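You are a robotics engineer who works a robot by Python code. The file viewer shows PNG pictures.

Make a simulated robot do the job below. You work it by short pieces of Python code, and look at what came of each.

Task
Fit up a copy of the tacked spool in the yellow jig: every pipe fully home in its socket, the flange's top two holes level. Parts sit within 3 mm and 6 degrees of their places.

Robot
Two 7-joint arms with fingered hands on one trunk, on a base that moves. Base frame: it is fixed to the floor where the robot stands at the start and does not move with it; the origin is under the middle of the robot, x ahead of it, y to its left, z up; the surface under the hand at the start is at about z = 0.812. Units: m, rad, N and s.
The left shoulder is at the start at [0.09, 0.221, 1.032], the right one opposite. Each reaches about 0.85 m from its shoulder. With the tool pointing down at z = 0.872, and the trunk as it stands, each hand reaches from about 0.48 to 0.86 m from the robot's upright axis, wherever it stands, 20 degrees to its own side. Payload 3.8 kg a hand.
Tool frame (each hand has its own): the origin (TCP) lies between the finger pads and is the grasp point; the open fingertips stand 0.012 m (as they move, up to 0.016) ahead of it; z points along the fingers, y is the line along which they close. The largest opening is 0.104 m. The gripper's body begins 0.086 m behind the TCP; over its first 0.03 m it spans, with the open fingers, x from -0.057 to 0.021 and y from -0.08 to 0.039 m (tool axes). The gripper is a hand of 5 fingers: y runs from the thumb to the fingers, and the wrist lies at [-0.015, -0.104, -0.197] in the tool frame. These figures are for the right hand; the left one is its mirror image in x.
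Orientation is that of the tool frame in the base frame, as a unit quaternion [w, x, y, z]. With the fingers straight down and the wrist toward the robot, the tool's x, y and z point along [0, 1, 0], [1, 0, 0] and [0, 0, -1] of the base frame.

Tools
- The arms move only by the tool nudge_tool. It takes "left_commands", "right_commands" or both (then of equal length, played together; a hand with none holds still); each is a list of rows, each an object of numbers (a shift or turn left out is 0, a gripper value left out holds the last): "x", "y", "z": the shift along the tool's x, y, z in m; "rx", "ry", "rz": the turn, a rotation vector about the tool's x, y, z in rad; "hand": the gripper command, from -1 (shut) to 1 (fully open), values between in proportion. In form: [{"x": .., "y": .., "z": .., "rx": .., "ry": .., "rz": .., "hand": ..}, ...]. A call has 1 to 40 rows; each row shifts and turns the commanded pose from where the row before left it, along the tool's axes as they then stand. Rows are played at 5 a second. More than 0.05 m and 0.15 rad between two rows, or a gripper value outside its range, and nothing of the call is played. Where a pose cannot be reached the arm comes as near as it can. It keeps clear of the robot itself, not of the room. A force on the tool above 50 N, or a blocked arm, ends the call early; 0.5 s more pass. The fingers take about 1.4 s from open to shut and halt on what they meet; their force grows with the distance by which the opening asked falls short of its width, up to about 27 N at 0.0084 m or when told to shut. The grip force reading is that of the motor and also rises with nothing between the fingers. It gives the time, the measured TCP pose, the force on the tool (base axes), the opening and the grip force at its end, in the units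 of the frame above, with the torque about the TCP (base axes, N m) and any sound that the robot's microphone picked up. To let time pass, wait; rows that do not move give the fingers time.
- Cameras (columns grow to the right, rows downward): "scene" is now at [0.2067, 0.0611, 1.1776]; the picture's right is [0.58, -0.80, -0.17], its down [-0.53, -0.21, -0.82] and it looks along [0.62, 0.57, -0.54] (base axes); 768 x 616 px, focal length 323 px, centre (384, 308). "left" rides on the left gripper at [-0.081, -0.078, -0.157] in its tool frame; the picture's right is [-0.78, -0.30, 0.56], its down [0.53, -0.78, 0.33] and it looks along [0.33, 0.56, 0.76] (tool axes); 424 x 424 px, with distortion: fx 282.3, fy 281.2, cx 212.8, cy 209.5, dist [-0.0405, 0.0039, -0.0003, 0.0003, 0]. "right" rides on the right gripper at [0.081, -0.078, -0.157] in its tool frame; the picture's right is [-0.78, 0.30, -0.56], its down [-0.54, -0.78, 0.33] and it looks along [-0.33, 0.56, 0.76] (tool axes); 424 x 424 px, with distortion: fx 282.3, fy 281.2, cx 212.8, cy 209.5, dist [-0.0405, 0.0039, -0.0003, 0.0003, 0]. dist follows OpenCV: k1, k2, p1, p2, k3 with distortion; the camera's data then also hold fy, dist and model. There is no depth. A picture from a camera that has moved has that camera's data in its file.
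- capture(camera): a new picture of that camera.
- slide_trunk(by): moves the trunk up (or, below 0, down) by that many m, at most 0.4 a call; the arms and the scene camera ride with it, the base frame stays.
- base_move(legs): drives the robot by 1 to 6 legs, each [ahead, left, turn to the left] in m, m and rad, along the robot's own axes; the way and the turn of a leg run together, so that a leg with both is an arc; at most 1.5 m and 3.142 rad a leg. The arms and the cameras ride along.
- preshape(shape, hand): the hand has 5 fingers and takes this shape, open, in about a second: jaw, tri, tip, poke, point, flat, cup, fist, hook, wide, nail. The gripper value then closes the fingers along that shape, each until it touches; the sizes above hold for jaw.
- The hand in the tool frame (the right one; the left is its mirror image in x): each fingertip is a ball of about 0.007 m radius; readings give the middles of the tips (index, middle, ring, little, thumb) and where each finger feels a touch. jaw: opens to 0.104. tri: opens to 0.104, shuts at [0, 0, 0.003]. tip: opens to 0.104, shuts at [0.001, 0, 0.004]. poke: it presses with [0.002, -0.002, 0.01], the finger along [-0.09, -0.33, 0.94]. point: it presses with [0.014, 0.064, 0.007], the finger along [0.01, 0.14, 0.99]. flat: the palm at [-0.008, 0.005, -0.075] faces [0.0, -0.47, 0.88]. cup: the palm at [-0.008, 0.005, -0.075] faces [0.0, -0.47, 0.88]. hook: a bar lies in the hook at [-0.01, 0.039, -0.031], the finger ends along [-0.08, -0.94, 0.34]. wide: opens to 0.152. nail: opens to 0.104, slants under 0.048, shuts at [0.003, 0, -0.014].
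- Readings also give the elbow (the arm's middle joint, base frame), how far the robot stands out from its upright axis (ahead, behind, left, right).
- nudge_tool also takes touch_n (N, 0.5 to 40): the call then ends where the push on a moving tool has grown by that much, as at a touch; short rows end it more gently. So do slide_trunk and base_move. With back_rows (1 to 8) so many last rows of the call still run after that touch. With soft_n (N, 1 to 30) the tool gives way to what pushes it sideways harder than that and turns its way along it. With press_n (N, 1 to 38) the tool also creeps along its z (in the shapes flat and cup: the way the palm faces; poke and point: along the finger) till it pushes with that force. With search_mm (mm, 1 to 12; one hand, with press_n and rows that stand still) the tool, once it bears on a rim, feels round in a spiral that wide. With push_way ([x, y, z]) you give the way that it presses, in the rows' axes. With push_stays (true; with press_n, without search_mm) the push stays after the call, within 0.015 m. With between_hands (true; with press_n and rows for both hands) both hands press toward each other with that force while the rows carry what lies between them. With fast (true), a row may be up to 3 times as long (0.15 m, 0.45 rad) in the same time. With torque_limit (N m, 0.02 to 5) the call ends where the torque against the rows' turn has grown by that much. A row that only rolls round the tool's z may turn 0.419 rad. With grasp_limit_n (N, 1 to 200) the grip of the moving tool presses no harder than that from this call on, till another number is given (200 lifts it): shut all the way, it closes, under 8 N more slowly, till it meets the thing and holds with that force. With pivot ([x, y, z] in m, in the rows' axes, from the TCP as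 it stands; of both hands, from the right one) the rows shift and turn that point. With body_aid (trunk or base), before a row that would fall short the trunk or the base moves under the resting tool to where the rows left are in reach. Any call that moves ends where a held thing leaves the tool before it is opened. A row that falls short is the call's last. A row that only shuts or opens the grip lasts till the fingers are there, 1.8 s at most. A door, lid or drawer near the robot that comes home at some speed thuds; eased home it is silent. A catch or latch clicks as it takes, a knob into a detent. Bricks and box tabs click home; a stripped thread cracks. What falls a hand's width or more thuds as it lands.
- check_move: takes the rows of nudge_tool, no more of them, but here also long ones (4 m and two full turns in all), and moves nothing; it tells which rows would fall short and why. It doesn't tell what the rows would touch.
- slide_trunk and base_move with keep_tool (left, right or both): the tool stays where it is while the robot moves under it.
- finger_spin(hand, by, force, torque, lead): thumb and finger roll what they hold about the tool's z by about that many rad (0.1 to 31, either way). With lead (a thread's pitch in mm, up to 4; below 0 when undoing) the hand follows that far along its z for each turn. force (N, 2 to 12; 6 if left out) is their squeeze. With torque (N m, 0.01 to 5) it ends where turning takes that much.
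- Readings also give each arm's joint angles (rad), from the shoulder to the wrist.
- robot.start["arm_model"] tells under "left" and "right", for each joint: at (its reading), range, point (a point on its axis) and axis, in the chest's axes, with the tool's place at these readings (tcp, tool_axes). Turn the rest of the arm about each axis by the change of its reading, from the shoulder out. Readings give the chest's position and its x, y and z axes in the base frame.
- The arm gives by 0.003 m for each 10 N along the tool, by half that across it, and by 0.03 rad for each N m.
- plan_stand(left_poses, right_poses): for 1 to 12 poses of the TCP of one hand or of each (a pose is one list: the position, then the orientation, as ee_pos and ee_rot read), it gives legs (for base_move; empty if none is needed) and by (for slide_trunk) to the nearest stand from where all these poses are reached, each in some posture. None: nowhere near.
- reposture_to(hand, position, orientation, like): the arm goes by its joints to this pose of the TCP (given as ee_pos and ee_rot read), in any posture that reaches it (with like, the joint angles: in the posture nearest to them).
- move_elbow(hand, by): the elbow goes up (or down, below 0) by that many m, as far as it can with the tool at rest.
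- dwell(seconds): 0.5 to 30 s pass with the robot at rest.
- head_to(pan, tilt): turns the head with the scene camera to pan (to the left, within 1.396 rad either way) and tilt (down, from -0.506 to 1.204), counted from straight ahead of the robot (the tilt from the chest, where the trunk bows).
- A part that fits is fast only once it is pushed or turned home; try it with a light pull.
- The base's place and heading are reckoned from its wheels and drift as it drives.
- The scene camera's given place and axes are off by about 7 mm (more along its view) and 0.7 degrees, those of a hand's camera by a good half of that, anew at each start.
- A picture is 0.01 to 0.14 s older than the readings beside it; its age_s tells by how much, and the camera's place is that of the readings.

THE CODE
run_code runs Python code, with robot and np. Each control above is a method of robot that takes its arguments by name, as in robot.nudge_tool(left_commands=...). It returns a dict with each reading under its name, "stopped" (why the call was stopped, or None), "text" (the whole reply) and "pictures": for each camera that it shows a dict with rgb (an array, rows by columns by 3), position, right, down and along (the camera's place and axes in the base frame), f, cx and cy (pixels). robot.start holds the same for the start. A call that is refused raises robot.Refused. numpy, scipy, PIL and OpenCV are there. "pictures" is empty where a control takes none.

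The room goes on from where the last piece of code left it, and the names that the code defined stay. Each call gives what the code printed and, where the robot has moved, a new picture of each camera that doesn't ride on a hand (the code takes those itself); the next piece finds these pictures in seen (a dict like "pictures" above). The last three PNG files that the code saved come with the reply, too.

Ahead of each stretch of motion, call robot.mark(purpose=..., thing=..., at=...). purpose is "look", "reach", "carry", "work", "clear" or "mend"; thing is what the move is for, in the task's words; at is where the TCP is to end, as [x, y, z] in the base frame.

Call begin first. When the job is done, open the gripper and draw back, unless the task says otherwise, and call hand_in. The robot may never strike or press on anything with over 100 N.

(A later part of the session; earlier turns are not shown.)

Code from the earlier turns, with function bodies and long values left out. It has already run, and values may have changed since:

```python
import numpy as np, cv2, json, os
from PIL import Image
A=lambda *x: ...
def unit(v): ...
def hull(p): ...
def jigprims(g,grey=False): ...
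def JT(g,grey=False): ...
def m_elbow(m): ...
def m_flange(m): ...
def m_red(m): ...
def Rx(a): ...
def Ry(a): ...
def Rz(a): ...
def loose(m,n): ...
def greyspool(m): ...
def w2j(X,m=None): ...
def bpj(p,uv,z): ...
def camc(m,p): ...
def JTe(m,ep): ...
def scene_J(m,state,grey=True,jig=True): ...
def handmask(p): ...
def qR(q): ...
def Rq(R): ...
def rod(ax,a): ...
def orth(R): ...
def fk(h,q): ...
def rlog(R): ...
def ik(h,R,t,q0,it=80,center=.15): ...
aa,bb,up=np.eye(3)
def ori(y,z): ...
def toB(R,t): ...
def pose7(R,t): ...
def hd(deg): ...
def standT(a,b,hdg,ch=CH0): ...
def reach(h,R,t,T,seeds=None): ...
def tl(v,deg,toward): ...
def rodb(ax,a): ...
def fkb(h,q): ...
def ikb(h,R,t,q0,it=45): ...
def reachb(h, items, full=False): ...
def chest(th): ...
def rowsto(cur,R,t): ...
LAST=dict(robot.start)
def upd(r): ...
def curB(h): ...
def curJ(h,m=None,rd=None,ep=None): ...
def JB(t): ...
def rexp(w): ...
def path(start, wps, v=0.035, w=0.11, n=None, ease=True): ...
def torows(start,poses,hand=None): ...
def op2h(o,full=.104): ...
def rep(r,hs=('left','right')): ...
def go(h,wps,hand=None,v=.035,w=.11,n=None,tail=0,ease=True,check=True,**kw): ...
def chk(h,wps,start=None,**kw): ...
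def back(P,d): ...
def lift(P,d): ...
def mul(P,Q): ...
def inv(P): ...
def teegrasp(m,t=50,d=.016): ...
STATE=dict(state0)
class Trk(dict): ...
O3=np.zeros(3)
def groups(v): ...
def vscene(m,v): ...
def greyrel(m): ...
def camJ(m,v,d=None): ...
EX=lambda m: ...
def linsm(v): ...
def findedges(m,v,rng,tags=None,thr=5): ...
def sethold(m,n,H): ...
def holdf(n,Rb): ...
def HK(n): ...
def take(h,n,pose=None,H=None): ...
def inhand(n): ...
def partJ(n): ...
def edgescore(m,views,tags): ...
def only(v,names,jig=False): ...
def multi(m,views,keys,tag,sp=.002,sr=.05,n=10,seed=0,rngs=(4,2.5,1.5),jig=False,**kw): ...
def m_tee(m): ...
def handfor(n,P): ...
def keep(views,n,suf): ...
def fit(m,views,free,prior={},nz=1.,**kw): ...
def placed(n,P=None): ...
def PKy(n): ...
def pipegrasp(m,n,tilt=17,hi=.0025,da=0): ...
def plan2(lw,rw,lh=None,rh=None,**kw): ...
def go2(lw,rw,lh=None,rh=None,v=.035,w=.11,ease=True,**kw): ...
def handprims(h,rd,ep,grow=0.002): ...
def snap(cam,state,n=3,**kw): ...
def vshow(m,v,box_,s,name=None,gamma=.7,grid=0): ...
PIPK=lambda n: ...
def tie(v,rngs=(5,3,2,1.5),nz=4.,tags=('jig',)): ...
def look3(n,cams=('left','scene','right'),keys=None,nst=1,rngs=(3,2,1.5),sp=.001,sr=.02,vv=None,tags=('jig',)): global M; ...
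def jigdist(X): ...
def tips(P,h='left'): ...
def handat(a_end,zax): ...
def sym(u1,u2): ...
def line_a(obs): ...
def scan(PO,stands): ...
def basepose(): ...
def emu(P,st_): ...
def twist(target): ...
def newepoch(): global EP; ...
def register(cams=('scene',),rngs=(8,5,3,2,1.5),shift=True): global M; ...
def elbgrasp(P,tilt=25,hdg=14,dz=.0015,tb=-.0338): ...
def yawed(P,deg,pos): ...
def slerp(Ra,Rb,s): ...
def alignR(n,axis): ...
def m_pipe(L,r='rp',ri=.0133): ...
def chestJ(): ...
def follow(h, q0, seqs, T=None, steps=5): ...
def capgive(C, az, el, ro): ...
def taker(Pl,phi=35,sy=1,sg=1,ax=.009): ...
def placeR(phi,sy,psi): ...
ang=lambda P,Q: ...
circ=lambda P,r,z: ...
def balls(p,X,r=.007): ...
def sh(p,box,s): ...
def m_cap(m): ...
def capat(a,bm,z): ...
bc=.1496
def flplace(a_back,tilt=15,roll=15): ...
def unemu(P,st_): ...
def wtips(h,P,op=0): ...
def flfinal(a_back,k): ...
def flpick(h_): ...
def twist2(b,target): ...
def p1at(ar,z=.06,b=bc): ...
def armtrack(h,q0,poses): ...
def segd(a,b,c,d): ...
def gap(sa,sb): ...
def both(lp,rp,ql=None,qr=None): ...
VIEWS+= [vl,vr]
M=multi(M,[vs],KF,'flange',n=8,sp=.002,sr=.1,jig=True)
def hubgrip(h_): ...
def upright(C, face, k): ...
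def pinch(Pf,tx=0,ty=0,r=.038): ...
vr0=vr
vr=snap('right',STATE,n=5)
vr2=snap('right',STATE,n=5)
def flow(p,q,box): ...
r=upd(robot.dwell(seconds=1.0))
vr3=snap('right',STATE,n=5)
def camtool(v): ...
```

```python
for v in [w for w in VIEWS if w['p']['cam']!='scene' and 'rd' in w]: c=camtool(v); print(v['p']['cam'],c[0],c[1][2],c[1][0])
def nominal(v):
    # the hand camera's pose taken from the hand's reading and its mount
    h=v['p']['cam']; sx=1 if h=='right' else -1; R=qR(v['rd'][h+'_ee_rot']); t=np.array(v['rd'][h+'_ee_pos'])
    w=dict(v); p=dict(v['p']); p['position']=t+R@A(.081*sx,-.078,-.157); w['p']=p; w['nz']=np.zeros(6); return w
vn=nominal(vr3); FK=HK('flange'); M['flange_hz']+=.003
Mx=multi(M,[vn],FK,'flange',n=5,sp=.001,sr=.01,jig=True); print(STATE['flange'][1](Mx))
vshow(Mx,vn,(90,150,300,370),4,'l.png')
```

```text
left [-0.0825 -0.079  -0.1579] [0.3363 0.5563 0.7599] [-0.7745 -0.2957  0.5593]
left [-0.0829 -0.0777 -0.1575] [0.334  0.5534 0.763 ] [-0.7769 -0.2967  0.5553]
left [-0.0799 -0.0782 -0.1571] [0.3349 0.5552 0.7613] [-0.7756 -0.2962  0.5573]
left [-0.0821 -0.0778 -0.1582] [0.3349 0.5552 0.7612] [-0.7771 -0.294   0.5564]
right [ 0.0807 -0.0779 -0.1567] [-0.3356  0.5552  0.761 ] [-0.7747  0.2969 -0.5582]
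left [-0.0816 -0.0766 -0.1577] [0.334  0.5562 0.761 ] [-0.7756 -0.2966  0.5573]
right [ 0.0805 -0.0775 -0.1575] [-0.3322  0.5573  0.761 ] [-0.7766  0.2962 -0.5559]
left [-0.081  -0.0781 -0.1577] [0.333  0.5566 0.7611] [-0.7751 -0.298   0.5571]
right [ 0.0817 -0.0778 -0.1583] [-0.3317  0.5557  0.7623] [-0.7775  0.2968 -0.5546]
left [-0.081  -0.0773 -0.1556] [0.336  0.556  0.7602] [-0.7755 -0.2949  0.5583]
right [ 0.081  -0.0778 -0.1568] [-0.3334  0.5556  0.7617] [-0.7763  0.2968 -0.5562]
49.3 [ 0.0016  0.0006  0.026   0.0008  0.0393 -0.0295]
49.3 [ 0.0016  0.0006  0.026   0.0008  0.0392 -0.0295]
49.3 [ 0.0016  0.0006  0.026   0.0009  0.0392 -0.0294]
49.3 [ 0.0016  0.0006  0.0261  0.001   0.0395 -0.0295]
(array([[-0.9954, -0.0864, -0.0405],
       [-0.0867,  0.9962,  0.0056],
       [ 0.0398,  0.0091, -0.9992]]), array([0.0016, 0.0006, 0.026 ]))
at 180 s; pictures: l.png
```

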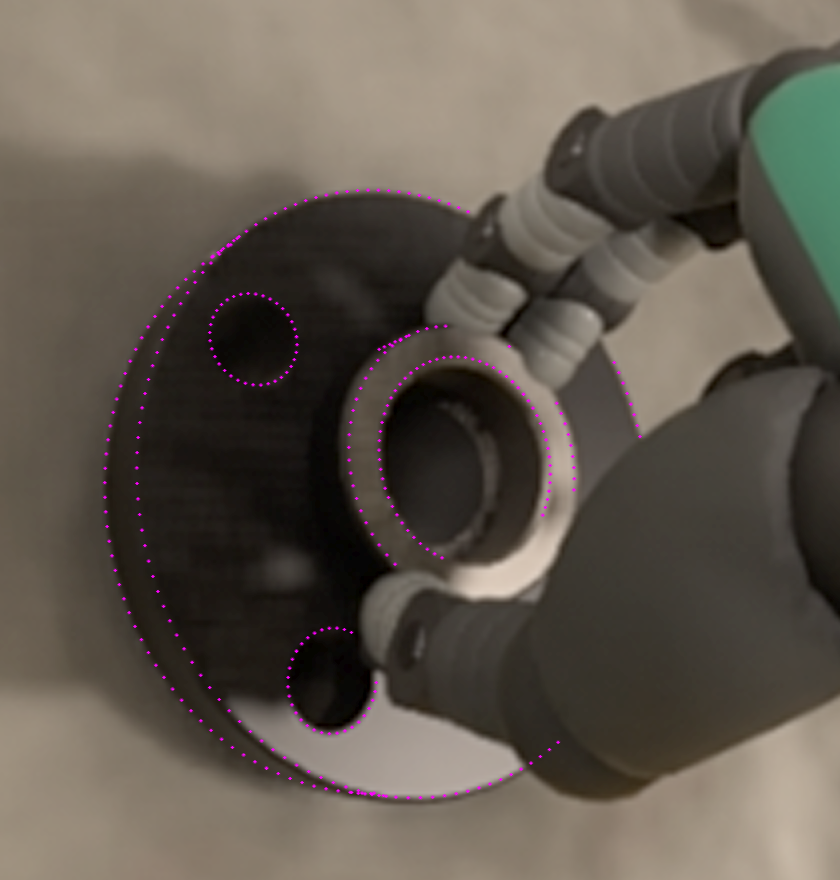

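```python
M=Mx; Hf=inhand('flange'); ZT=-.0115
def tipR(h_,be): return ori(tl(hd(h_),be,-up),tl(-up,be,-hd(h_)))
def lowest(Pf):
    n=Pf[0][:,2]; return Pf[1][2]-.054*np.sqrt(max(0,1-n[2]**2))+min(0,.0146*n[2])
def tipP(h_,be,ab,gap_):
    R=tipR(h_,be); Pf=mul((R,O3),Hf); return R,A(ab[0]-Pf[1][0],ab[1]-Pf[1][1],ZT+gap_-lowest(Pf))
sr=curJ('right'); sl=curJ('left'); qr=np.array(LAST['right_joint angles']); ql=np.array(LAST['left_joint angles'])
a0=partJ('flange')[1][:2]; print(partJ('flange'),lowest(partJ('flange')))
def tipath(hf,C,b1,b2,bf=78,n=14,gap_=.012):
    out=[]
    for s in np.arange(1,n+1)/n:
        be=np.interp(s,[0,.2,.75,1],[0,b1,b2,bf]); h_=144.6+(hf-144.6)*np.interp(s,[0,.2,.75,1],[0,.1,.9,1]); out.append(tipP(h_,be,a0+(np.array(C)-a0)*s,gap_))
    return out
cs=[(hf,C,b1,b2) for hf in(10,25,40) for C in((-.19,.15),(-.2,.10)) for b1,b2 in((15,40),(20,55),(25,65),(35,70))]
m,q,tr,e=follow('right',qr,[[sr]+tipath(*c) for c in cs],steps=2)
for i,c in enumerate(cs): print(c,'m %.2f tr %.2f elb %.2f'%(m[i],tr[i],e[i]),np.round(q[i],2))
```

```text
(array([[ 0.649 , -0.7606,  0.0172],
       [ 0.7598,  0.6491,  0.0371],
       [-0.0394, -0.0111,  0.9992]]), array([-0.1292,  0.0971, -0.0072])) -0.009366241611667091
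(10, (-0.19, 0.15), 15, 40) m -0.01 tr 2.40 elb 0.19 [ 1.75  0.08 -1.45  1.18 -1.2   1.13 -0.86]
(10, (-0.19, 0.15), 20, 55) m -0.08 tr 2.65 elb 0.19 [ 1.76  0.08 -1.45  1.18 -1.19  1.12 -0.86]
(10, (-0.19, 0.15), 25, 65) m -0.16 tr 3.23 elb 0.19 [ 1.76  0.08 -1.46  1.18 -1.19  1.12 -0.86]
(10, (-0.19, 0.15), 35, 70) m -0.20 tr 3.94 elb 0.19 [ 1.76  0.08 -1.46  1.18 -1.18  1.12 -0.86]
(10, (-0.2, 0.1), 15, 40) m 0.06 tr 2.51 elb 0.18 [ 1.75  0.16 -1.47  1.42 -1.27  1.05 -0.68]
(10, (-0.2, 0.1), 20, 55) m -0.02 tr 2.57 elb 0.19 [ 1.75  0.16 -1.47  1.42 -1.27  1.05 -0.68]
(10, (-0.2, 0.1), 25, 65) m -0.09 tr 2.86 elb 0.19 [ 1.76  0.16 -1.47  1.42 -1.26  1.05 -0.68]
(10, (-0.2, 0.1), 35, 70) m -0.20 tr 3.92 elb 0.19 [ 1.76  0.16 -1.48  1.42 -1.26  1.04 -0.68]
(25, (-0.19, 0.15), 15, 40) m -0.04 tr 1.98 elb 0.20 [ 1.79 -0.13 -1.45  0.75 -1.04  1.38 -1.29]
(25, (-0.19, 0.15), 20, 55) m -0.11 tr 2.39 elb 0.20 [ 1.79 -0.13 -1.46  0.75 -1.03  1.37 -1.29]
(25, (-0.19, 0.15), 25, 65) m -0.17 tr 2.81 elb 0.20 [ 1.79 -0.13 -1.47  0.75 -1.02  1.37 -1.29]
(25, (-0.19, 0.15), 35, 70) m -0.20 tr 3.36 elb 0.20 [ 1.8  -0.13 -1.47  0.75 -1.01  1.37 -1.3 ]
(25, (-0.2, 0.1), 15, 40) m 0.03 tr 2.09 elb 0.19 [ 1.77  0.01 -1.47  1.11 -1.08  1.25 -1.1 ]
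(25, (-0.2, 0.1), 20, 55) m -0.05 tr 2.27 elb 0.19 [ 1.78  0.01 -1.48  1.11 -1.06  1.25 -1.1 ]
(25, (-0.2, 0.1), 25, 65) m -0.11 tr 2.67 elb 0.19 [ 1.78  0.01 -1.48  1.11 -1.06  1.24 -1.1 ]
(25, (-0.2, 0.1), 35, 70) m -0.21 tr 3.56 elb 0.19 [ 1.78  0.02 -1.49  1.11 -1.06  1.24 -1.1 ]
(40, (-0.19, 0.15), 15, 40) m -0.11 tr 1.98 elb 0.21 [ 1.79 -0.24 -1.39  0.53 -1.06  1.57 -1.56]
(40, (-0.19, 0.15), 20, 55) m -0.19 tr 2.94 elb 0.20 [ 1.84 -0.4  -1.4   0.03 -1.05  1.7  -1.77]
(40, (-0.19, 0.15), 25, 65) m -0.20 tr 2.80 elb 0.20 [ 1.84 -0.4  -1.44  0.03 -1.    1.7  -1.77]
(40, (-0.19, 0.15), 35, 70) m -0.20 tr 2.82 elb 0.21 [ 1.81 -0.24 -1.46  0.53 -0.98  1.56 -1.57]
(40, (-0.2, 0.1), 15, 40) m -0.01 tr 1.80 elb 0.20 [ 1.81 -0.26 -1.49  0.6  -0.97  1.54 -1.52]
(40, (-0.2, 0.1), 20, 55) m -0.10 tr 2.08 elb 0.20 [ 1.81 -0.26 -1.49  0.6  -0.96  1.54 -1.52]
(40, (-0.2, 0.1), 25, 65) m -0.18 tr 2.70 elb 0.20 [ 1.81 -0.26 -1.5   0.6  -0.96  1.53 -1.52]
(40, (-0.2, 0.1), 35, 70) m -0.21 tr 3.21 elb 0.20 [ 1.81 -0.26 -1.5   0.6  -0.96  1.53 -1.52]
at 180 s; pictures: none, as the robot has not moved
```

```python
rs=np.random.RandomState(5)
def tipR2(h_,be,ro): return tipR(h_,be)@Rz(np.radians(ro))
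def tipP2(h_,be,ro,ab,gap_):
    R=tipR2(h_,be,ro); Pf=mul((R,O3),Hf); return R,A(ab[0]-Pf[1][0],ab[1]-Pf[1][1],ZT+gap_-lowest(Pf))
def mk(p,gap_=.012):
    hf,bf,b1,b2,b3,a1,b1_,a2,b2_,ca,cb,ro=p
    hs=[115,80,45,hf]; return [tipP2(hs[0],b1,0,(a1,b1_),gap_),tipP2(hs[1],b2,ro*.5,((a1+a2)/2,(b1_+b2_)/2),gap_),tipP2(hs[2],b3,ro,(a2,b2_),gap_),tipP2(hf,bf,ro,(ca,cb),gap_)]
PS=np.array([[rs.uniform(-5,20),76,rs.uniform(0,15),rs.uniform(5,35),rs.uniform(20,60),rs.uniform(-.13,-.09),rs.uniform(.06,.10),rs.uniform(-.16,-.09),rs.uniform(.06,.10),rs.uniform(-.19,-.15),rs.uniform(.08,.14),rs.uniform(-8,8)] for i in range(2500)])
m,q,tr,e=follow('right',qr,[[sr]+mk(p) for p in PS],steps=4)
o=np.argsort(-(np.minimum(m,.3)-.05*tr))
for i in o[:15]: print(i,np.round(PS[i],3),'m %.2f tr %.2f elb %.2f'%(m[i],tr[i],e[i]))
```

```text
515 [18.795 76.    14.787 25.321 47.189 -0.097  0.086 -0.109  0.091 -0.15   0.139 -4.439] m 0.34 tr 1.54 elb 0.19
2091 [18.276 76.    14.81  23.273 54.052 -0.113  0.073 -0.093  0.083 -0.176  0.136 -5.681] m 0.36 tr 1.57 elb 0.20
1604 [17.082 76.     7.797 26.409 49.494 -0.092  0.089 -0.096  0.064 -0.175  0.135 -4.35 ] m 0.38 tr 1.60 elb 0.20
1426 [18.921 76.    11.66  24.748 59.279 -0.103  0.089 -0.117  0.09  -0.172  0.128 -4.258] m 0.31 tr 1.62 elb 0.20
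478 [13.685 76.    13.292 31.86  57.971 -0.104  0.076 -0.092  0.066 -0.154  0.135 -5.081] m 0.36 tr 1.62 elb 0.20
2113 [15.372 76.    13.543 19.167 44.504 -0.094  0.08  -0.119  0.083 -0.159  0.134 -6.774] m 0.35 tr 1.63 elb 0.19
30 [14.653 76.    10.822 24.595 50.679 -0.098  0.078 -0.126  0.064 -0.175  0.133 -4.476] m 0.33 tr 1.63 elb 0.20
1395 [19.985 76.     6.933 17.714 36.919 -0.093  0.08  -0.118  0.091 -0.153  0.129 -4.451] m 0.35 tr 1.64 elb 0.19
654 [17.71  76.    10.542 27.641 44.763 -0.102  0.067 -0.106  0.086 -0.171  0.137 -6.467] m 0.35 tr 1.65 elb 0.19
2366 [19.375 76.     7.734 27.777 49.163 -0.124  0.082 -0.095  0.09  -0.16   0.117 -5.914] m 0.31 tr 1.66 elb 0.19
1564 [15.426 76.    13.647 29.592 45.051 -0.124  0.062 -0.093  0.081 -0.183  0.128 -2.567] m 0.32 tr 1.66 elb 0.20
1139 [15.165 76.    13.997 28.65  42.642 -0.1    0.083 -0.097  0.098 -0.179  0.112 -7.716] m 0.35 tr 1.67 elb 0.19
1075 [18.638 76.     9.209 29.43  53.333 -0.107  0.082 -0.093  0.069 -0.163  0.099 -1.385] m 0.34 tr 1.67 elb 0.20
1397 [16.194 76.     9.737 22.398 39.826 -0.117  0.091 -0.096  0.084 -0.172  0.137 -3.912] m 0.33 tr 1.67 elb 0.19
987 [15.387 76.     8.758 18.112 42.279 -0.092  0.09  -0.105  0.091 -0.187  0.131 -3.788] m 0.36 tr 1.68 elb 0.19
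at 180 s; pictures: none, as the robot has not moved
```

```python
pp=[15,76,12,25,48,-.104,.082,-.112,.085,-.17,.125,-2]
W=mk(pp); PF1=mul(W[-1],Hf); PF1=(PF1[0],PF1[1]-.012*up); print(PF1)
def pinch2(Pf,ang_,lean=0,r=.038):
    # pinch at the flange's own angle ang_; the hand's z is the inward radius turned by lean about the axis
    n=Pf[0][:,2]; u=Pf[0]@hd(ang_); z=rexp(n*np.radians(lean))@-u; R=ori(n,z); return R,Pf[1]+.0073*n+r*u-.0035*z
for an in(45,135,225,315): print(an,PF1[0]@hd(an))
```

```text
(array([[ 0.2088,  0.2382,  0.9485],
       [-0.9771,  0.0104,  0.2125],
       [ 0.0408, -0.9712,  0.2349]]), array([-0.17 ,  0.125,  0.041]))
45 [ 0.316  -0.6836 -0.6579]
135 [ 0.0208  0.6983 -0.7155]
225 [-0.316   0.6836  0.6579]
315 [-0.0208 -0.6983  0.7155]
at 180 s; pictures: none, as the robot has not moved
```

```python
def rollup(Pf,an,n_=5,face=None,gap_=0):
    # roll on the table till the direction an points up and the axis is level
    n=Pf[0][:,2]; f0=np.degrees(np.arctan2(n[1],n[0])); k=int(round((an-45)/90)); R1=upright(O3,f0 if face is None else face,k)[0]
    u=Pf[0]@hd(an); side=np.cross(up,hd(f0)); top=unit(up-n*n[2]); ph=np.arctan2(u@side,u@top); out=[]
    for s in np.arange(1,n_+1)/n_:
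        R=slerp(Pf[0],R1,s); c0=Pf[1]-.054*top   # contact point
        nn=R[:,2]; tp=unit(up-nn*nn[2]); out.append((R,c0-side*ph*.054*s+.054*tp+gap_*s*up))
    return out
for lean in(0,15,25,35,47):
    PL=pinch2(PF1,225,lean); HLp=mul(inv(PL),PF1); ro_=[mul(P,inv(HLp)) for P in rollup(PF1,225)]
    fin=[mul(upright(A(a,bc,z),0,2),inv(HLp)) for a,z in((-.02,.07),(.018,.063),(.037,.06))]
    m,q,tr,e=follow('left',ql,[[sl,back(PL,.04),PL]+ro_+fin],steps=4); print(lean,'z',PL[0][:,2],'->',fin[-1][0][:,2],m,tr,e,np.round(q,2))
c=chk('right',W,v=.03,w=.1)
```

```text
0 z [ 0.316  -0.6836 -0.6579] -> [ 0.  0. -1.] [-0.019] [3.716] [0.1408] [[ 1.72  0.58 -1.13  1.58  1.76 -1.36 -0.51]]
15 z [ 0.3107 -0.4796 -0.8207] -> [ 0.      0.2588 -0.9659] [0.1658] [3.2662] [0.139] [[ 1.68  0.67 -1.13  1.81  1.54 -1.24 -0.47]]
25 z [ 0.2952 -0.3244 -0.8987] -> [-0.      0.4226 -0.9063] [0.1345] [3.1742] [0.1371] [[ 1.63  0.71 -1.1   1.95  1.36 -1.18 -0.44]]
35 z [ 0.2708 -0.1595 -0.9493] -> [ 0.      0.5736 -0.8192] [0.0139] [3.2835] [0.1206] [[ 1.53  0.73 -1.04  2.08  1.14 -1.16 -0.42]]
47 z [ 0.2307  0.0445 -0.972 ] -> [-0.      0.7314 -0.682 ] [-0.0644] [3.7774] [0.0968] [[ 1.36  0.73 -0.96  2.21  0.85 -1.16 -0.43]]
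28 every row is in reach
right fingertips at the last pose, as now bent (base frame): [[0.434, 0.492, 0.847], [0.42, 0.483, 0.846], [0.438, 0.423, 0.893], [0.43, 0.413, 0.895], [0.417, 0.496, 0.9]]
at 180 s; pictures: scene
```

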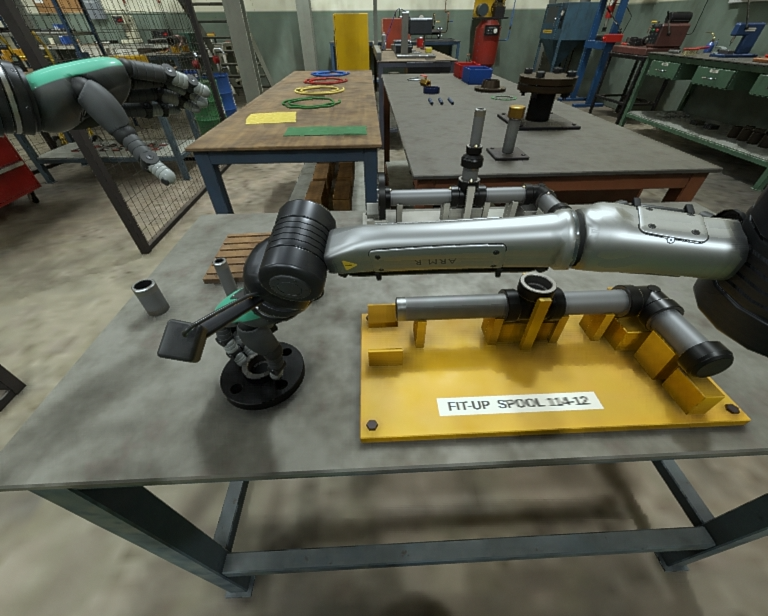

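```python
cs=[(hf,ca,cb,lean) for hf in(15,25,32) for ca,cb in((-.17,.125),(-.16,.15),(-.14,.15),(-.13,.12),(-.15,.175)) for lean in(15,22,30)]
seqR=[];seqL=[]
for hf,ca,cb,lean in cs:
    W_=mk([hf,76,12,25,48,-.104,.082,-.108,.085,ca,cb,-2]); P1_=mul(W_[-1],Hf); P1_=(P1_[0],P1_[1]-.012*up); seqR.append([sr]+W_+[lift(W_[-1],-.012),back(lift(W_[-1],-.012),.03)])
    PL=pinch2(P1_,225,lean); HLp=mul(inv(PL),P1_); ro_=[mul(P,inv(HLp)) for P in rollup(P1_,225)]
    fin=[mul(upright(A(a,bc,z),0,2),inv(HLp)) for a,z in((-.02,.07),(.018,.063),(.037,.06))]; seqL.append([sl,back(PL,.04),PL]+ro_+fin)
mR=follow('right',qr,seqR,steps=4)[0]
m1,q1,t1,e1=follow('left',ql,[s[:3] for s in seqL],steps=5); m2,q2,t2,e2=follow('left',q1,[s[2:8] for s in seqL],steps=2); m3,q3,t3,e3=follow('left',q2,[s[7:] for s in seqL],steps=4)
for i,c in enumerate(cs): print(c,'R %.2f | L pinch %.2f roll %.2f place %.2f'%(mR[i],m1[i],m2[i],m3[i]),np.round(q1[i],2),np.round(q2[i],2))
```

```text
(15, -0.17, 0.125, 15) R 0.33 | L pinch 0.16 roll 0.26 place 0.34 [ 1.38  0.88 -0.81  1.2   2.19 -1.73 -0.75] [ 1.25  1.36 -0.71  2.25  1.7  -1.16 -0.51]
(15, -0.17, 0.125, 22) R 0.33 | L pinch 0.26 roll 0.17 place 0.25 [ 1.33  0.94 -0.75  1.33  2.14 -1.65 -0.77] [ 1.16  1.42 -0.64  2.34  1.6  -1.07 -0.5 ]
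(15, -0.17, 0.125, 30) R 0.33 | L pinch 0.37 roll 0.07 place 0.15 [ 1.26  1.   -0.68  1.47  2.08 -1.55 -0.79] [ 1.04  1.5  -0.55  2.44  1.46 -0.95 -0.46]
(15, -0.16, 0.15, 15) R 0.33 | L pinch 0.13 roll 0.32 place 0.41 [ 1.46  0.78 -0.85  1.04  2.16 -1.76 -0.79] [ 1.35  1.26 -0.81  2.16  1.65 -1.19 -0.51]
(15, -0.16, 0.15, 22) R 0.33 | L pinch 0.23 roll 0.26 place 0.32 [ 1.41  0.85 -0.81  1.19  2.11 -1.67 -0.8 ] [ 1.29  1.31 -0.76  2.25  1.54 -1.12 -0.49]
(15, -0.16, 0.15, 30) R 0.33 | L pinch 0.35 roll 0.16 place 0.21 [ 1.35  0.92 -0.74  1.35  2.05 -1.56 -0.81] [ 1.19  1.36 -0.7   2.35  1.4  -1.03 -0.46]
(15, -0.14, 0.15, 15) R 0.33 | L pinch 0.16 roll 0.34 place 0.41 [ 1.45  0.75 -0.84  1.08  2.14 -1.73 -0.75] [ 1.39  1.2  -0.85  2.16  1.6  -1.2  -0.44]
(15, -0.14, 0.15, 22) R 0.33 | L pinch 0.27 roll 0.26 place 0.32 [ 1.4   0.82 -0.8   1.22  2.09 -1.64 -0.76] [ 1.34  1.24 -0.81  2.26  1.49 -1.14 -0.43]
(15, -0.14, 0.15, 30) R 0.33 | L pinch 0.38 roll 0.16 place 0.22 [ 1.34  0.89 -0.74  1.38  2.03 -1.54 -0.77] [ 1.26  1.28 -0.76  2.36  1.33 -1.08 -0.4 ]
(15, -0.13, 0.12, 15) R 0.33 | L pinch 0.24 roll 0.24 place 0.33 [ 1.34  0.83 -0.77  1.29  2.15 -1.67 -0.67] [ 1.34  1.23 -0.79  2.28  1.58 -1.2  -0.36]
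(15, -0.13, 0.12, 22) R 0.33 | L pinch 0.33 roll 0.15 place 0.24 [ 1.3   0.89 -0.73  1.41  2.1  -1.58 -0.69] [ 1.28  1.27 -0.75  2.36  1.46 -1.15 -0.34]
(15, -0.13, 0.12, 30) R 0.33 | L pinch 0.44 roll 0.05 place 0.14 [ 1.25  0.95 -0.68  1.55  2.04 -1.49 -0.7 ] [ 1.2   1.31 -0.7   2.46  1.3  -1.1  -0.31]
(15, -0.15, 0.175, 15) R 0.33 | L pinch 0.08 roll 0.28 place 0.49 [ 1.54  0.66 -0.88  0.85  2.1  -1.8  -0.84] [ 1.43  1.17 -0.89  2.07  1.62 -1.21 -0.52]
(15, -0.15, 0.175, 22) R 0.33 | L pinch 0.21 roll 0.35 place 0.39 [ 1.49  0.75 -0.85  1.03  2.08 -1.7  -0.84] [ 1.37  1.22 -0.85  2.16  1.51 -1.14 -0.5 ]
(15, -0.15, 0.175, 30) R 0.33 | L pinch 0.33 roll 0.25 place 0.29 [ 1.43  0.83 -0.79  1.21  2.02 -1.58 -0.84] [ 1.29  1.26 -0.8   2.26  1.36 -1.06 -0.47]
(25, -0.17, 0.125, 15) R 0.33 | L pinch 0.31 roll 0.22 place 0.31 [ 1.21  0.95 -0.62  1.35  2.13 -1.61 -0.61] [ 1.2   1.3  -0.65  2.29  1.51 -1.21 -0.25]
(25, -0.17, 0.125, 22) R 0.33 | L pinch 0.40 roll 0.14 place 0.22 [ 1.16  1.   -0.57  1.47  2.08 -1.53 -0.63] [ 1.14  1.33 -0.61  2.38  1.39 -1.17 -0.22]
(25, -0.17, 0.125, 30) R 0.33 | L pinch 0.53 roll 0.04 place 0.13 [ 1.1   1.07 -0.53  1.6   2.02 -1.42 -0.64] [ 1.06  1.36 -0.56  2.47  1.22 -1.13 -0.18]
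(25, -0.16, 0.15, 15) R 0.33 | L pinch 0.28 roll 0.31 place 0.38 [ 1.31  0.86 -0.68  1.22  2.1  -1.63 -0.64] [ 1.33  1.22 -0.78  2.2   1.48 -1.22 -0.26]
(25, -0.16, 0.15, 22) R 0.33 | L pinch 0.38 roll 0.23 place 0.29 [ 1.26  0.92 -0.65  1.35  2.05 -1.54 -0.65] [ 1.28  1.24 -0.76  2.29  1.35 -1.19 -0.23]
(25, -0.16, 0.15, 30) R 0.33 | L pinch 0.50 roll 0.13 place 0.20 [ 1.21  0.99 -0.61  1.5   1.99 -1.44 -0.66] [ 1.22  1.26 -0.73  2.38  1.19 -1.16 -0.19]
(25, -0.14, 0.15, 15) R 0.33 | L pinch 0.32 roll 0.31 place 0.38 [ 1.3   0.84 -0.68  1.26  2.08 -1.6  -0.61] [ 1.38  1.16 -0.84  2.2   1.43 -1.24 -0.2 ]
(25, -0.14, 0.15, 22) R 0.33 | L pinch 0.42 roll 0.23 place 0.30 [ 1.26  0.9  -0.65  1.38  2.03 -1.51 -0.61] [ 1.35  1.17 -0.83  2.28  1.3  -1.22 -0.17]
(25, -0.14, 0.15, 30) R 0.33 | L pinch 0.53 roll 0.14 place 0.20 [ 1.22  0.96 -0.62  1.52  1.97 -1.41 -0.62] [ 1.3   1.19 -0.81  2.38  1.13 -1.2  -0.14]
(25, -0.13, 0.12, 15) R 0.33 | L pinch 0.39 roll 0.20 place 0.30 [ 1.18  0.9  -0.6   1.44  2.09 -1.55 -0.53] [ 1.33  1.17 -0.78  2.31  1.41 -1.26 -0.11]
(25, -0.13, 0.12, 22) R 0.33 | L pinch 0.48 roll 0.12 place 0.22 [ 1.15  0.96 -0.58  1.55  2.04 -1.46 -0.55] [ 1.31  1.19 -0.78  2.39  1.28 -1.25 -0.09]
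(25, -0.13, 0.12, 30) R 0.33 | L pinch 0.60 roll 0.04 place 0.13 [ 1.12  1.03 -0.56  1.68  1.98 -1.36 -0.56] [ 1.27  1.2  -0.78  2.48  1.11 -1.25 -0.06]
(25, -0.15, 0.175, 15) R 0.32 | L pinch 0.26 roll 0.41 place 0.46 [ 1.4   0.77 -0.73  1.07  2.06 -1.65 -0.68] [ 1.42  1.14 -0.87  2.11  1.46 -1.23 -0.27]
(25, -0.15, 0.175, 22) R 0.32 | L pinch 0.36 roll 0.32 place 0.36 [ 1.35  0.84 -0.71  1.22  2.02 -1.56 -0.68] [ 1.38  1.16 -0.86  2.19  1.33 -1.19 -0.24]
(25, -0.15, 0.175, 30) R 0.32 | L pinch 0.48 roll 0.23 place 0.27 [ 1.3   0.91 -0.67  1.38  1.96 -1.46 -0.68] [ 1.33  1.18 -0.84  2.29  1.16 -1.17 -0.21]
(32, -0.17, 0.125, 15) R 0.33 | L pinch 0.42 roll 0.20 place 0.29 [ 1.08  0.99 -0.48  1.46  2.09 -1.52 -0.52] [ 1.2   1.25 -0.64  2.31  1.39 -1.26 -0.08]
(32, -0.17, 0.125, 22) R 0.33 | L pinch 0.52 roll 0.12 place 0.21 [ 1.04  1.05 -0.46  1.57  2.04 -1.44 -0.53] [ 1.17  1.26 -0.63  2.39  1.26 -1.26 -0.05]
(32, -0.17, 0.125, 30) R 0.33 | L pinch 0.65 roll 0.04 place 0.12 [ 0.99  1.13 -0.44  1.7   1.99 -1.32 -0.55] [ 1.13  1.26 -0.63  2.48  1.09 -1.27 -0.02]
(32, -0.16, 0.15, 15) R 0.26 | L pinch 0.40 roll 0.29 place 0.37 [ 1.19  0.91 -0.56  1.35  2.05 -1.54 -0.54] [ 1.32  1.17 -0.78  2.22  1.36 -1.27 -0.09]
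(32, -0.16, 0.15, 22) R 0.26 | L pinch 0.50 roll 0.21 place 0.28 [ 1.15  0.97 -0.54  1.46  2.01 -1.45 -0.55] [ 1.3   1.19 -0.78  2.3   1.23 -1.26 -0.06]
(32, -0.16, 0.15, 30) R 0.26 | L pinch 0.62 roll 0.13 place 0.19 [ 1.11  1.05 -0.54  1.6   1.95 -1.34 -0.55] [ 1.27  1.19 -0.78  2.38  1.06 -1.27 -0.03]
(32, -0.14, 0.15, 15) R 0.33 | L pinch 0.43 roll 0.30 place 0.37 [ 1.19  0.89 -0.56  1.38  2.03 -1.51 -0.5 ] [ 1.38  1.12 -0.84  2.22  1.32 -1.28 -0.04]
(32, -0.14, 0.15, 22) R 0.33 | L pinch 0.53 roll 0.22 place 0.29 [ 1.16  0.95 -0.56  1.49  1.98 -1.42 -0.51] [ 1.38  1.12 -0.85  2.29  1.19 -1.29 -0.01]
(32, -0.14, 0.15, 30) R 0.33 | L pinch 0.65 roll 0.14 place 0.20 [ 1.13  1.02 -0.57  1.62  1.93 -1.31 -0.51] [ 1.36  1.12 -0.88  2.37  1.02 -1.3   0.02]
(32, -0.13, 0.12, 15) R 0.33 | L pinch 0.50 roll 0.19 place 0.29 [ 1.07  0.94 -0.49  1.55  2.04 -1.46 -0.44] [ 1.34  1.13 -0.8   2.32  1.3  -1.31  0.05]
(32, -0.13, 0.12, 22) R 0.33 | L pinch 0.60 roll 0.12 place 0.21 [ 1.05  1.01 -0.49  1.65  1.99 -1.37 -0.45] [ 1.35  1.13 -0.82  2.39  1.17 -1.33  0.08]
(32, -0.13, 0.12, 30) R 0.33 | L pinch 0.72 roll 0.04 place 0.12 [ 1.04  1.09 -0.51  1.77  1.94 -1.26 -0.45] [ 1.35  1.12 -0.86  2.47  1.   -1.36  0.1 ]
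(32, -0.15, 0.175, 15) R -0.01 | L pinch 0.37 roll 0.39 place 0.44 [ 1.29  0.83 -0.62  1.21  2.02 -1.56 -0.57] [ 1.42  1.1  -0.88  2.12  1.34 -1.26 -0.11]
(32, -0.15, 0.175, 22) R -0.01 | L pinch 0.48 roll 0.31 place 0.35 [ 1.25  0.89 -0.61  1.34  1.97 -1.47 -0.57] [ 1.4   1.11 -0.88  2.2   1.21 -1.25 -0.08]
(32, -0.15, 0.175, 30) R -0.01 | L pinch 0.60 roll 0.22 place 0.26 [ 1.22  0.96 -0.61  1.49  1.92 -1.36 -0.57] [ 1.38  1.12 -0.89  2.29  1.04 -1.26 -0.05]
at 180 s; pictures: none, as the robot has not moved
```

```python
pp=[25,76,12,25,48,-.104,.082,-.108,.087,-.16,.155,-2]
W=mk(pp); PF1=mul(W[-1],Hf); PF1=(PF1[0],PF1[1]-.012*up); PL=pinch2(PF1,225,15); print(PL)
W=[lift(sr,.004)]+W
rp=path(sr,W,v=.025,w=.1); lp=path(sl,[(slerp(sl[0],PL[0],.6),A(-.24,.26,.2)),back(PL,.06)],n=len(rp)); print(len(rp))
print('lowest',np.round([lowest(mul(P,Hf))-ZT for P in rp],4))
print('gravity in tool x',np.round([P[0][2,0] for P in rp],2))
_=both(lp,rp)
```

```text
(array([[-0.2086,  0.8972,  0.3892],
       [ 0.8277,  0.374 , -0.4183],
       [-0.5209,  0.2349, -0.8207]]), array([-0.1712,  0.1827,  0.0706]))
27
lowest [0.0096 0.0131 0.0137 0.0133 0.0127 0.0121 0.0121 0.0122 0.0122 0.0121 0.0121 0.012  0.012  0.0122 0.0124 0.0127 0.0128 0.0129 0.0127 0.0121 0.0113 0.0106 0.0103 0.0104
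 0.0109 0.0116 0.012 ]
gravity in tool x [ 0.    0.    0.01  0.01  0.    0.   -0.    0.    0.    0.    0.01  0.01  0.01  0.01  0.01  0.01  0.02  0.02  0.02  0.03  0.03  0.04  0.04  0.05  0.04  0.04  0.03]
gap 0.109 4 2  mL 0.88 mR 0.45 e 0.0000 0.0000 elb [-0.4541 -0.1486  0.1882] [ 0.2807 -0.039   0.2575]
gap 0.111 4 2  mL 0.91 mR 0.53 e 0.0000 0.0000 elb [-0.4464 -0.1395  0.1704] [ 0.2787 -0.0393  0.2616]
gap 0.116 4 2  mL 0.95 mR 0.52 e 0.0000 0.0000 elb [-0.4346 -0.1277  0.1512] [ 0.2751 -0.0395  0.2649]
gap 0.121 4 2  mL 0.92 mR 0.51 e 0.0000 0.0000 elb [-0.4216 -0.1159  0.1363] [ 0.2706 -0.0395  0.2676]
gap 0.127 4 2  mL 0.83 mR 0.49 e 0.0000 0.0000 elb [-0.4108 -0.1062  0.1283] [ 0.2652 -0.0396  0.2705]
gap 0.132 4 2  mL 0.77 mR 0.47 e 0.0000 0.0000 elb [-0.4034 -0.0988  0.1261] [ 0.2587 -0.0397  0.2734]
gap 0.135 4 2  mL 0.71 mR 0.44 e 0.0000 0.0000 elb [-0.3988 -0.0932  0.1275] [ 0.2507 -0.04    0.2762]
gap 0.136 4 5  mL 0.67 mR 0.41 e 0.0000 0.0000 elb [-0.3958 -0.0887  0.1311] [ 0.243  -0.0404  0.2784]
gap 0.125 4 5  mL 0.63 mR 0.39 e 0.0000 0.0000 elb [-0.3937 -0.0846  0.136 ] [ 0.2362 -0.0409  0.2802]
gap 0.114 4 5  mL 0.59 mR 0.37 e 0.0000 0.0000 elb [-0.3918 -0.0807  0.1416] [ 0.2302 -0.0414  0.2814]
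gap 0.105 4 5  mL 0.55 mR 0.35 e 0.0000 0.0000 elb [-0.3899 -0.0769  0.1477] [ 0.225  -0.0419  0.2822]
gap 0.097 4 5  mL 0.51 mR 0.34 e 0.0000 0.0000 elb [-0.3878 -0.073   0.1541] [ 0.2206 -0.0423  0.2826]
gap 0.092 4 5  mL 0.48 mR 0.32 e 0.0000 0.0000 elb [-0.3854 -0.0691  0.1606] [ 0.217  -0.0426  0.2826]
gap 0.091 4 5  mL 0.44 mR 0.32 e 0.0000 0.0000 elb [-0.3825 -0.0652  0.167 ] [ 0.2156 -0.0426  0.2822]
gap 0.094 4 5  mL 0.40 mR 0.32 e 0.0000 0.0000 elb [-0.3792 -0.0612  0.1733] [ 0.2168 -0.0423  0.2814]
gap 0.102 4 5  mL 0.37 mR 0.33 e 0.0000 0.0000 elb [-0.3754 -0.0572  0.1793] [ 0.2201 -0.0417  0.28  ]
gap 0.103 3 5  mL 0.34 mR 0.35 e 0.0000 0.0000 elb [-0.3719 -0.0539  0.1837] [ 0.2252 -0.0409  0.2779]
gap 0.091 3 5  mL 0.32 mR 0.37 e 0.0000 0.0000 elb [-0.3695 -0.0519  0.1854] [ 0.232  -0.0399  0.2748]
gap 0.080 3 5  mL 0.30 mR 0.40 e 0.0000 0.0000 elb [-0.3683 -0.0511  0.185 ] [ 0.2402 -0.0388  0.2704]
gap 0.071 3 5  mL 0.29 mR 0.43 e 0.0000 0.0000 elb [-0.368  -0.0511  0.183 ] [ 0.2496 -0.0377  0.264 ]
gap 0.061 3 5  mL 0.28 mR 0.46 e 0.0000 0.0000 elb [-0.3683 -0.0518  0.1801] [ 0.2569 -0.0366  0.2551]
gap 0.051 3 5  mL 0.27 mR 0.46 e 0.0000 0.0000 elb [-0.3689 -0.0527  0.1767] [ 0.258  -0.0353  0.2444]
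gap 0.042 3 5  mL 0.27 mR 0.45 e 0.0000 0.0000 elb [-0.3695 -0.0537  0.1734] [ 0.2551 -0.0343  0.2331]
gap 0.037 3 5  mL 0.26 mR 0.43 e 0.0000 0.0000 elb [-0.3699 -0.0546  0.1704] [ 0.2493 -0.0337  0.2219]
gap 0.038 3 5  mL 0.25 mR 0.41 e 0.0000 0.0000 elb [-0.3699 -0.055   0.168 ] [ 0.2421 -0.0336  0.2113]
gap 0.042 3 2  mL 0.25 mR 0.39 e 0.0000 0.0000 elb [-0.3696 -0.0551  0.1667] [ 0.2364 -0.0339  0.2034]
gap 0.036 3 2  mL 0.25 mR 0.38 e 0.0000 0.0000 elb [-0.3695 -0.055   0.1665] [ 0.2343 -0.0341  0.2001]
at 180 s; pictures: none, as the robot has not moved
```

```python
robot.mark(purpose='reach',thing='flange',at=JB(PL[1]))
r=upd(robot.preshape(shape='tri',hand='left'))
robot.mark(purpose='carry',thing='flange',at=JB(W[-1][1]-.012*up))
sl=curJ('left'); lp=path(sl,[(slerp(sl[0],PL[0],.6),A(-.24,.26,.2)),back(PL,.06)],n=len(rp))
a_=torows(sl,lp,(1,op2h(.036))); b_=torows(sr,rp)
c=robot.check_move(left_commands=a_,right_commands=b_); print(c['text'].split('\n')[0])
if 'short' not in c['text']:
    r=upd(robot.nudge_tool(left_commands=a_,right_commands=b_)); rep(r)
    vr=nominal(snap('right',STATE,n=5)); vs=snap('scene',STATE); vl=nominal(snap('left',STATE,n=5))
    Image.fromarray(np.hstack([vshow(M,vl,(0,0,424,424),2),vshow(M,vr,(0,0,424,424),2)])).save('l.png')
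```

```text
every row is in reach
left t=188.1 J [-0.1942  0.2082  0.1228] y [0.895 0.377 0.24 ] z [ 0.394 -0.413 -0.821] F [-0.3 -0.6  1.5] M [ 0.03 -0.02 -0.01] open 0.0363 grip 0.1 q [ 1.62  0.83 -0.95  0.96  2.22 -1.7  -0.71]
right t=188.1 J [-0.1379  0.164   0.0621] y [ 0.203  0.132 -0.97 ] z [-0.878 -0.413 -0.24 ] F [ 0.8 -0.1 -8.5] M [ 0.06 -0.17 -0.01] open 0.0358 grip 26.5 q [ 1.76 -0.04 -1.37  0.85 -1.14  1.4  -1.28]
   right_touch : [[0.007, 0.0256, 0.0041], [-0.0078, 0.0252, 0.0042], None, None, [0.0002, -0.0202, 0.0033]]
   left joints allow a turn about the tool's z of : [0.349, -2.967]
   right joints allow a turn about the tool's z of : [0.175, -1.745]
at 188 s; pictures: scene, l.png
```

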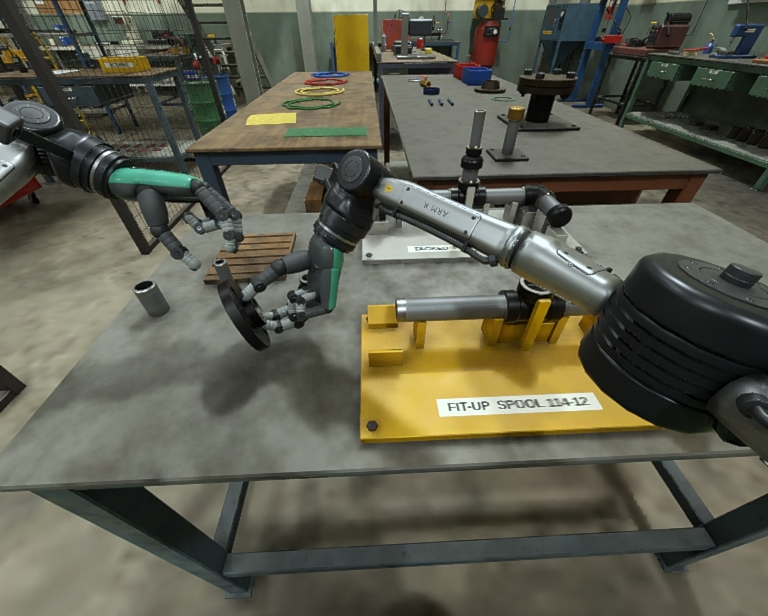

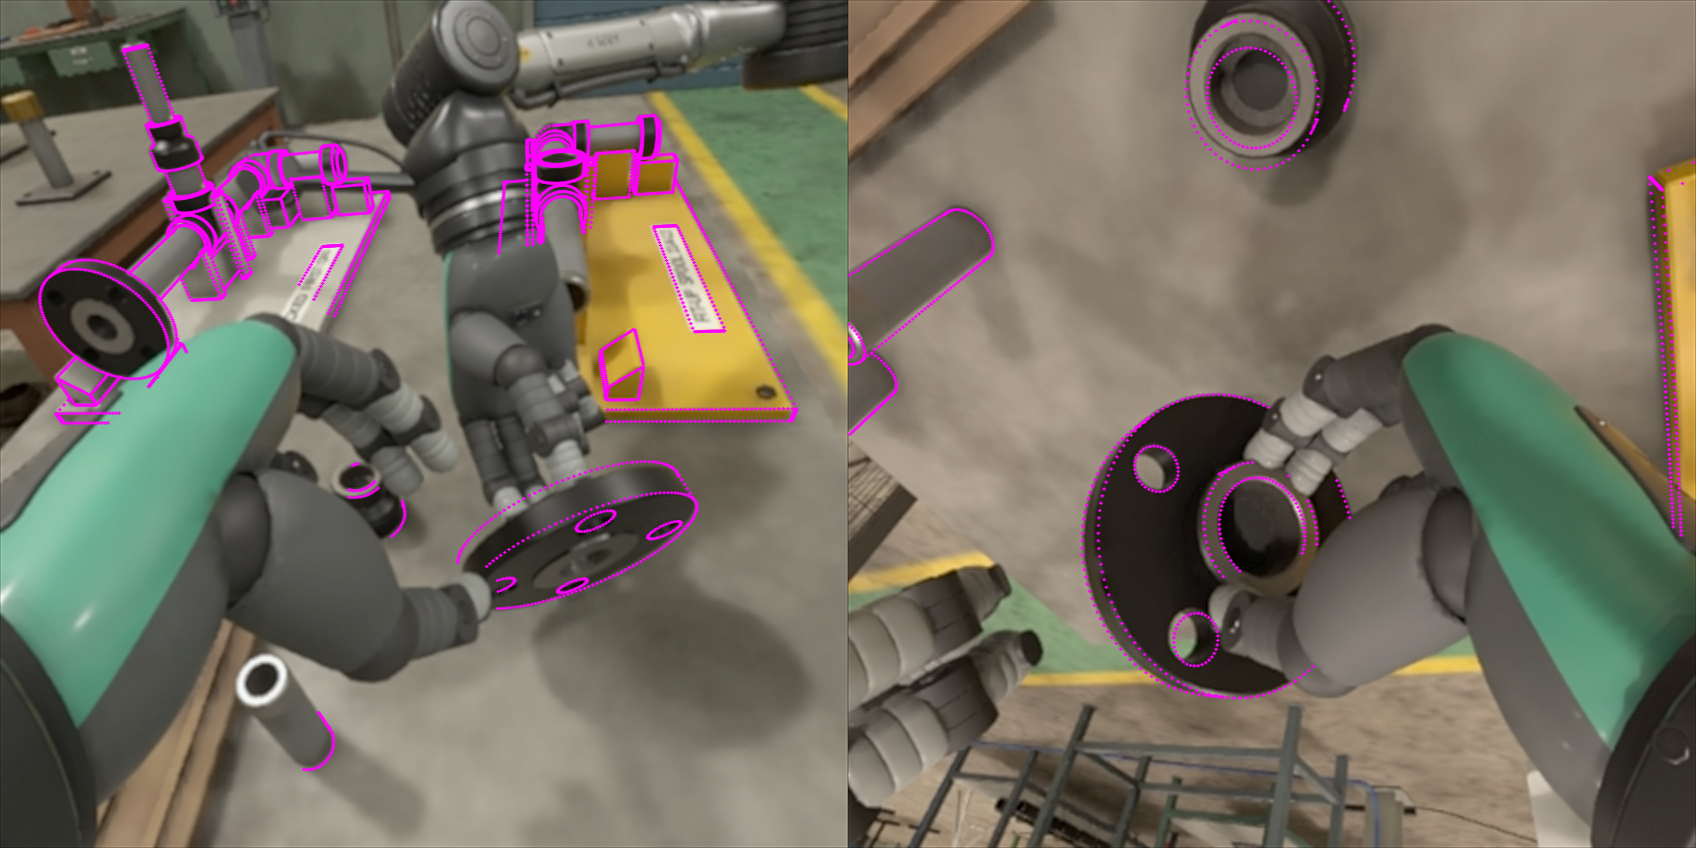

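```python
s=curJ('right'); print(lowest(partJ('flange'))-ZT)
r=go('right',[lift(s,-.022)],v=.003,touch_n=5,ease=False)
print(lowest(partJ('flange'))-ZT)
vr=nominal(snap('right',STATE,n=5)); vs=snap('scene',STATE,n=5); vl=nominal(snap('left',STATE,n=5))
Mr=multi(M,[vr],FK,'flange',n=3,sp=.001,sr=.01,jig=True); Pr_=mul(curJ('right'),STATE['flange'][1](Mr)); print(Pr_)
Ml=multi(Mr,[vl],FK,'flange',n=5,sp=.001,sr=.01,jig=True); Pl_=mul(curJ('right'),STATE['flange'][1](Ml)); print(Pl_)
Image.fromarray(np.hstack([vshow(Ml,vl,(200,190,380,370),5),vshow(Mr,vr,(100,185,280,365),5)])).save('l.png')
```

```text
0.014301466573842143
STOPPED stopped in row 7 (right hand): the force on the tool changed by as much as was asked; the commanded pose now lies on the row's line, as far along as the tool got
right t=190.0 J [-0.1393  0.1629  0.0484] y [ 0.202  0.131 -0.971] z [-0.878 -0.415 -0.238] F [ 0.1 -0.1 -8.6] M [ 0.08 -0.07  0.  ] open 0.0356 grip 26.8 q [ 1.74 -0.04 -1.38  0.85 -1.15  1.39 -1.3 ]
   right_touch : [[0.0068, 0.0237, 0.0035], [-0.0074, 0.0238, 0.0041], None, None, [-0.0016, -0.022, 0.0026]]
   right joints allow a turn about the tool's z of : [0.175, -1.571]
   stopped in row 7 (right hand) : the force on the tool changed by as much as was asked; the commanded pose now lies on the row's line, as far along as the tool got
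0.0006218972285347187
64.2 [ 0.0007  0.0004  0.0258 -0.0074 -0.0044 -0.0083]
64.2 [ 0.0007  0.0004  0.0258 -0.0077 -0.0044 -0.0085]
64.2 [ 0.0007  0.0004  0.0258 -0.0076 -0.0045 -0.0084]
(array([[ 0.4122,  0.2503,  0.8761],
       [-0.908 ,  0.0341,  0.4175],
       [ 0.0746, -0.9676,  0.2414]]), array([-0.1622,  0.1529,  0.0419]))
27.5 [-0.0019  0.0057  0.0254 -0.0299 -0.0118 -0.031 ]
27.5 [-0.0022  0.0062  0.0252 -0.0253 -0.012  -0.0306]
26.3 [-0.0018  0.0056  0.0254 -0.0305 -0.0119 -0.0316]
26.3 [-0.0018  0.0056  0.0254 -0.0305 -0.0118 -0.0295]
(array([[ 0.4222,  0.2611,  0.8681],
       [-0.9049,  0.0644,  0.4208],
       [ 0.054 , -0.9632,  0.2634]]), array([-0.1597,  0.1515,  0.0368]))
at 190 s; pictures: scene, l.png
```

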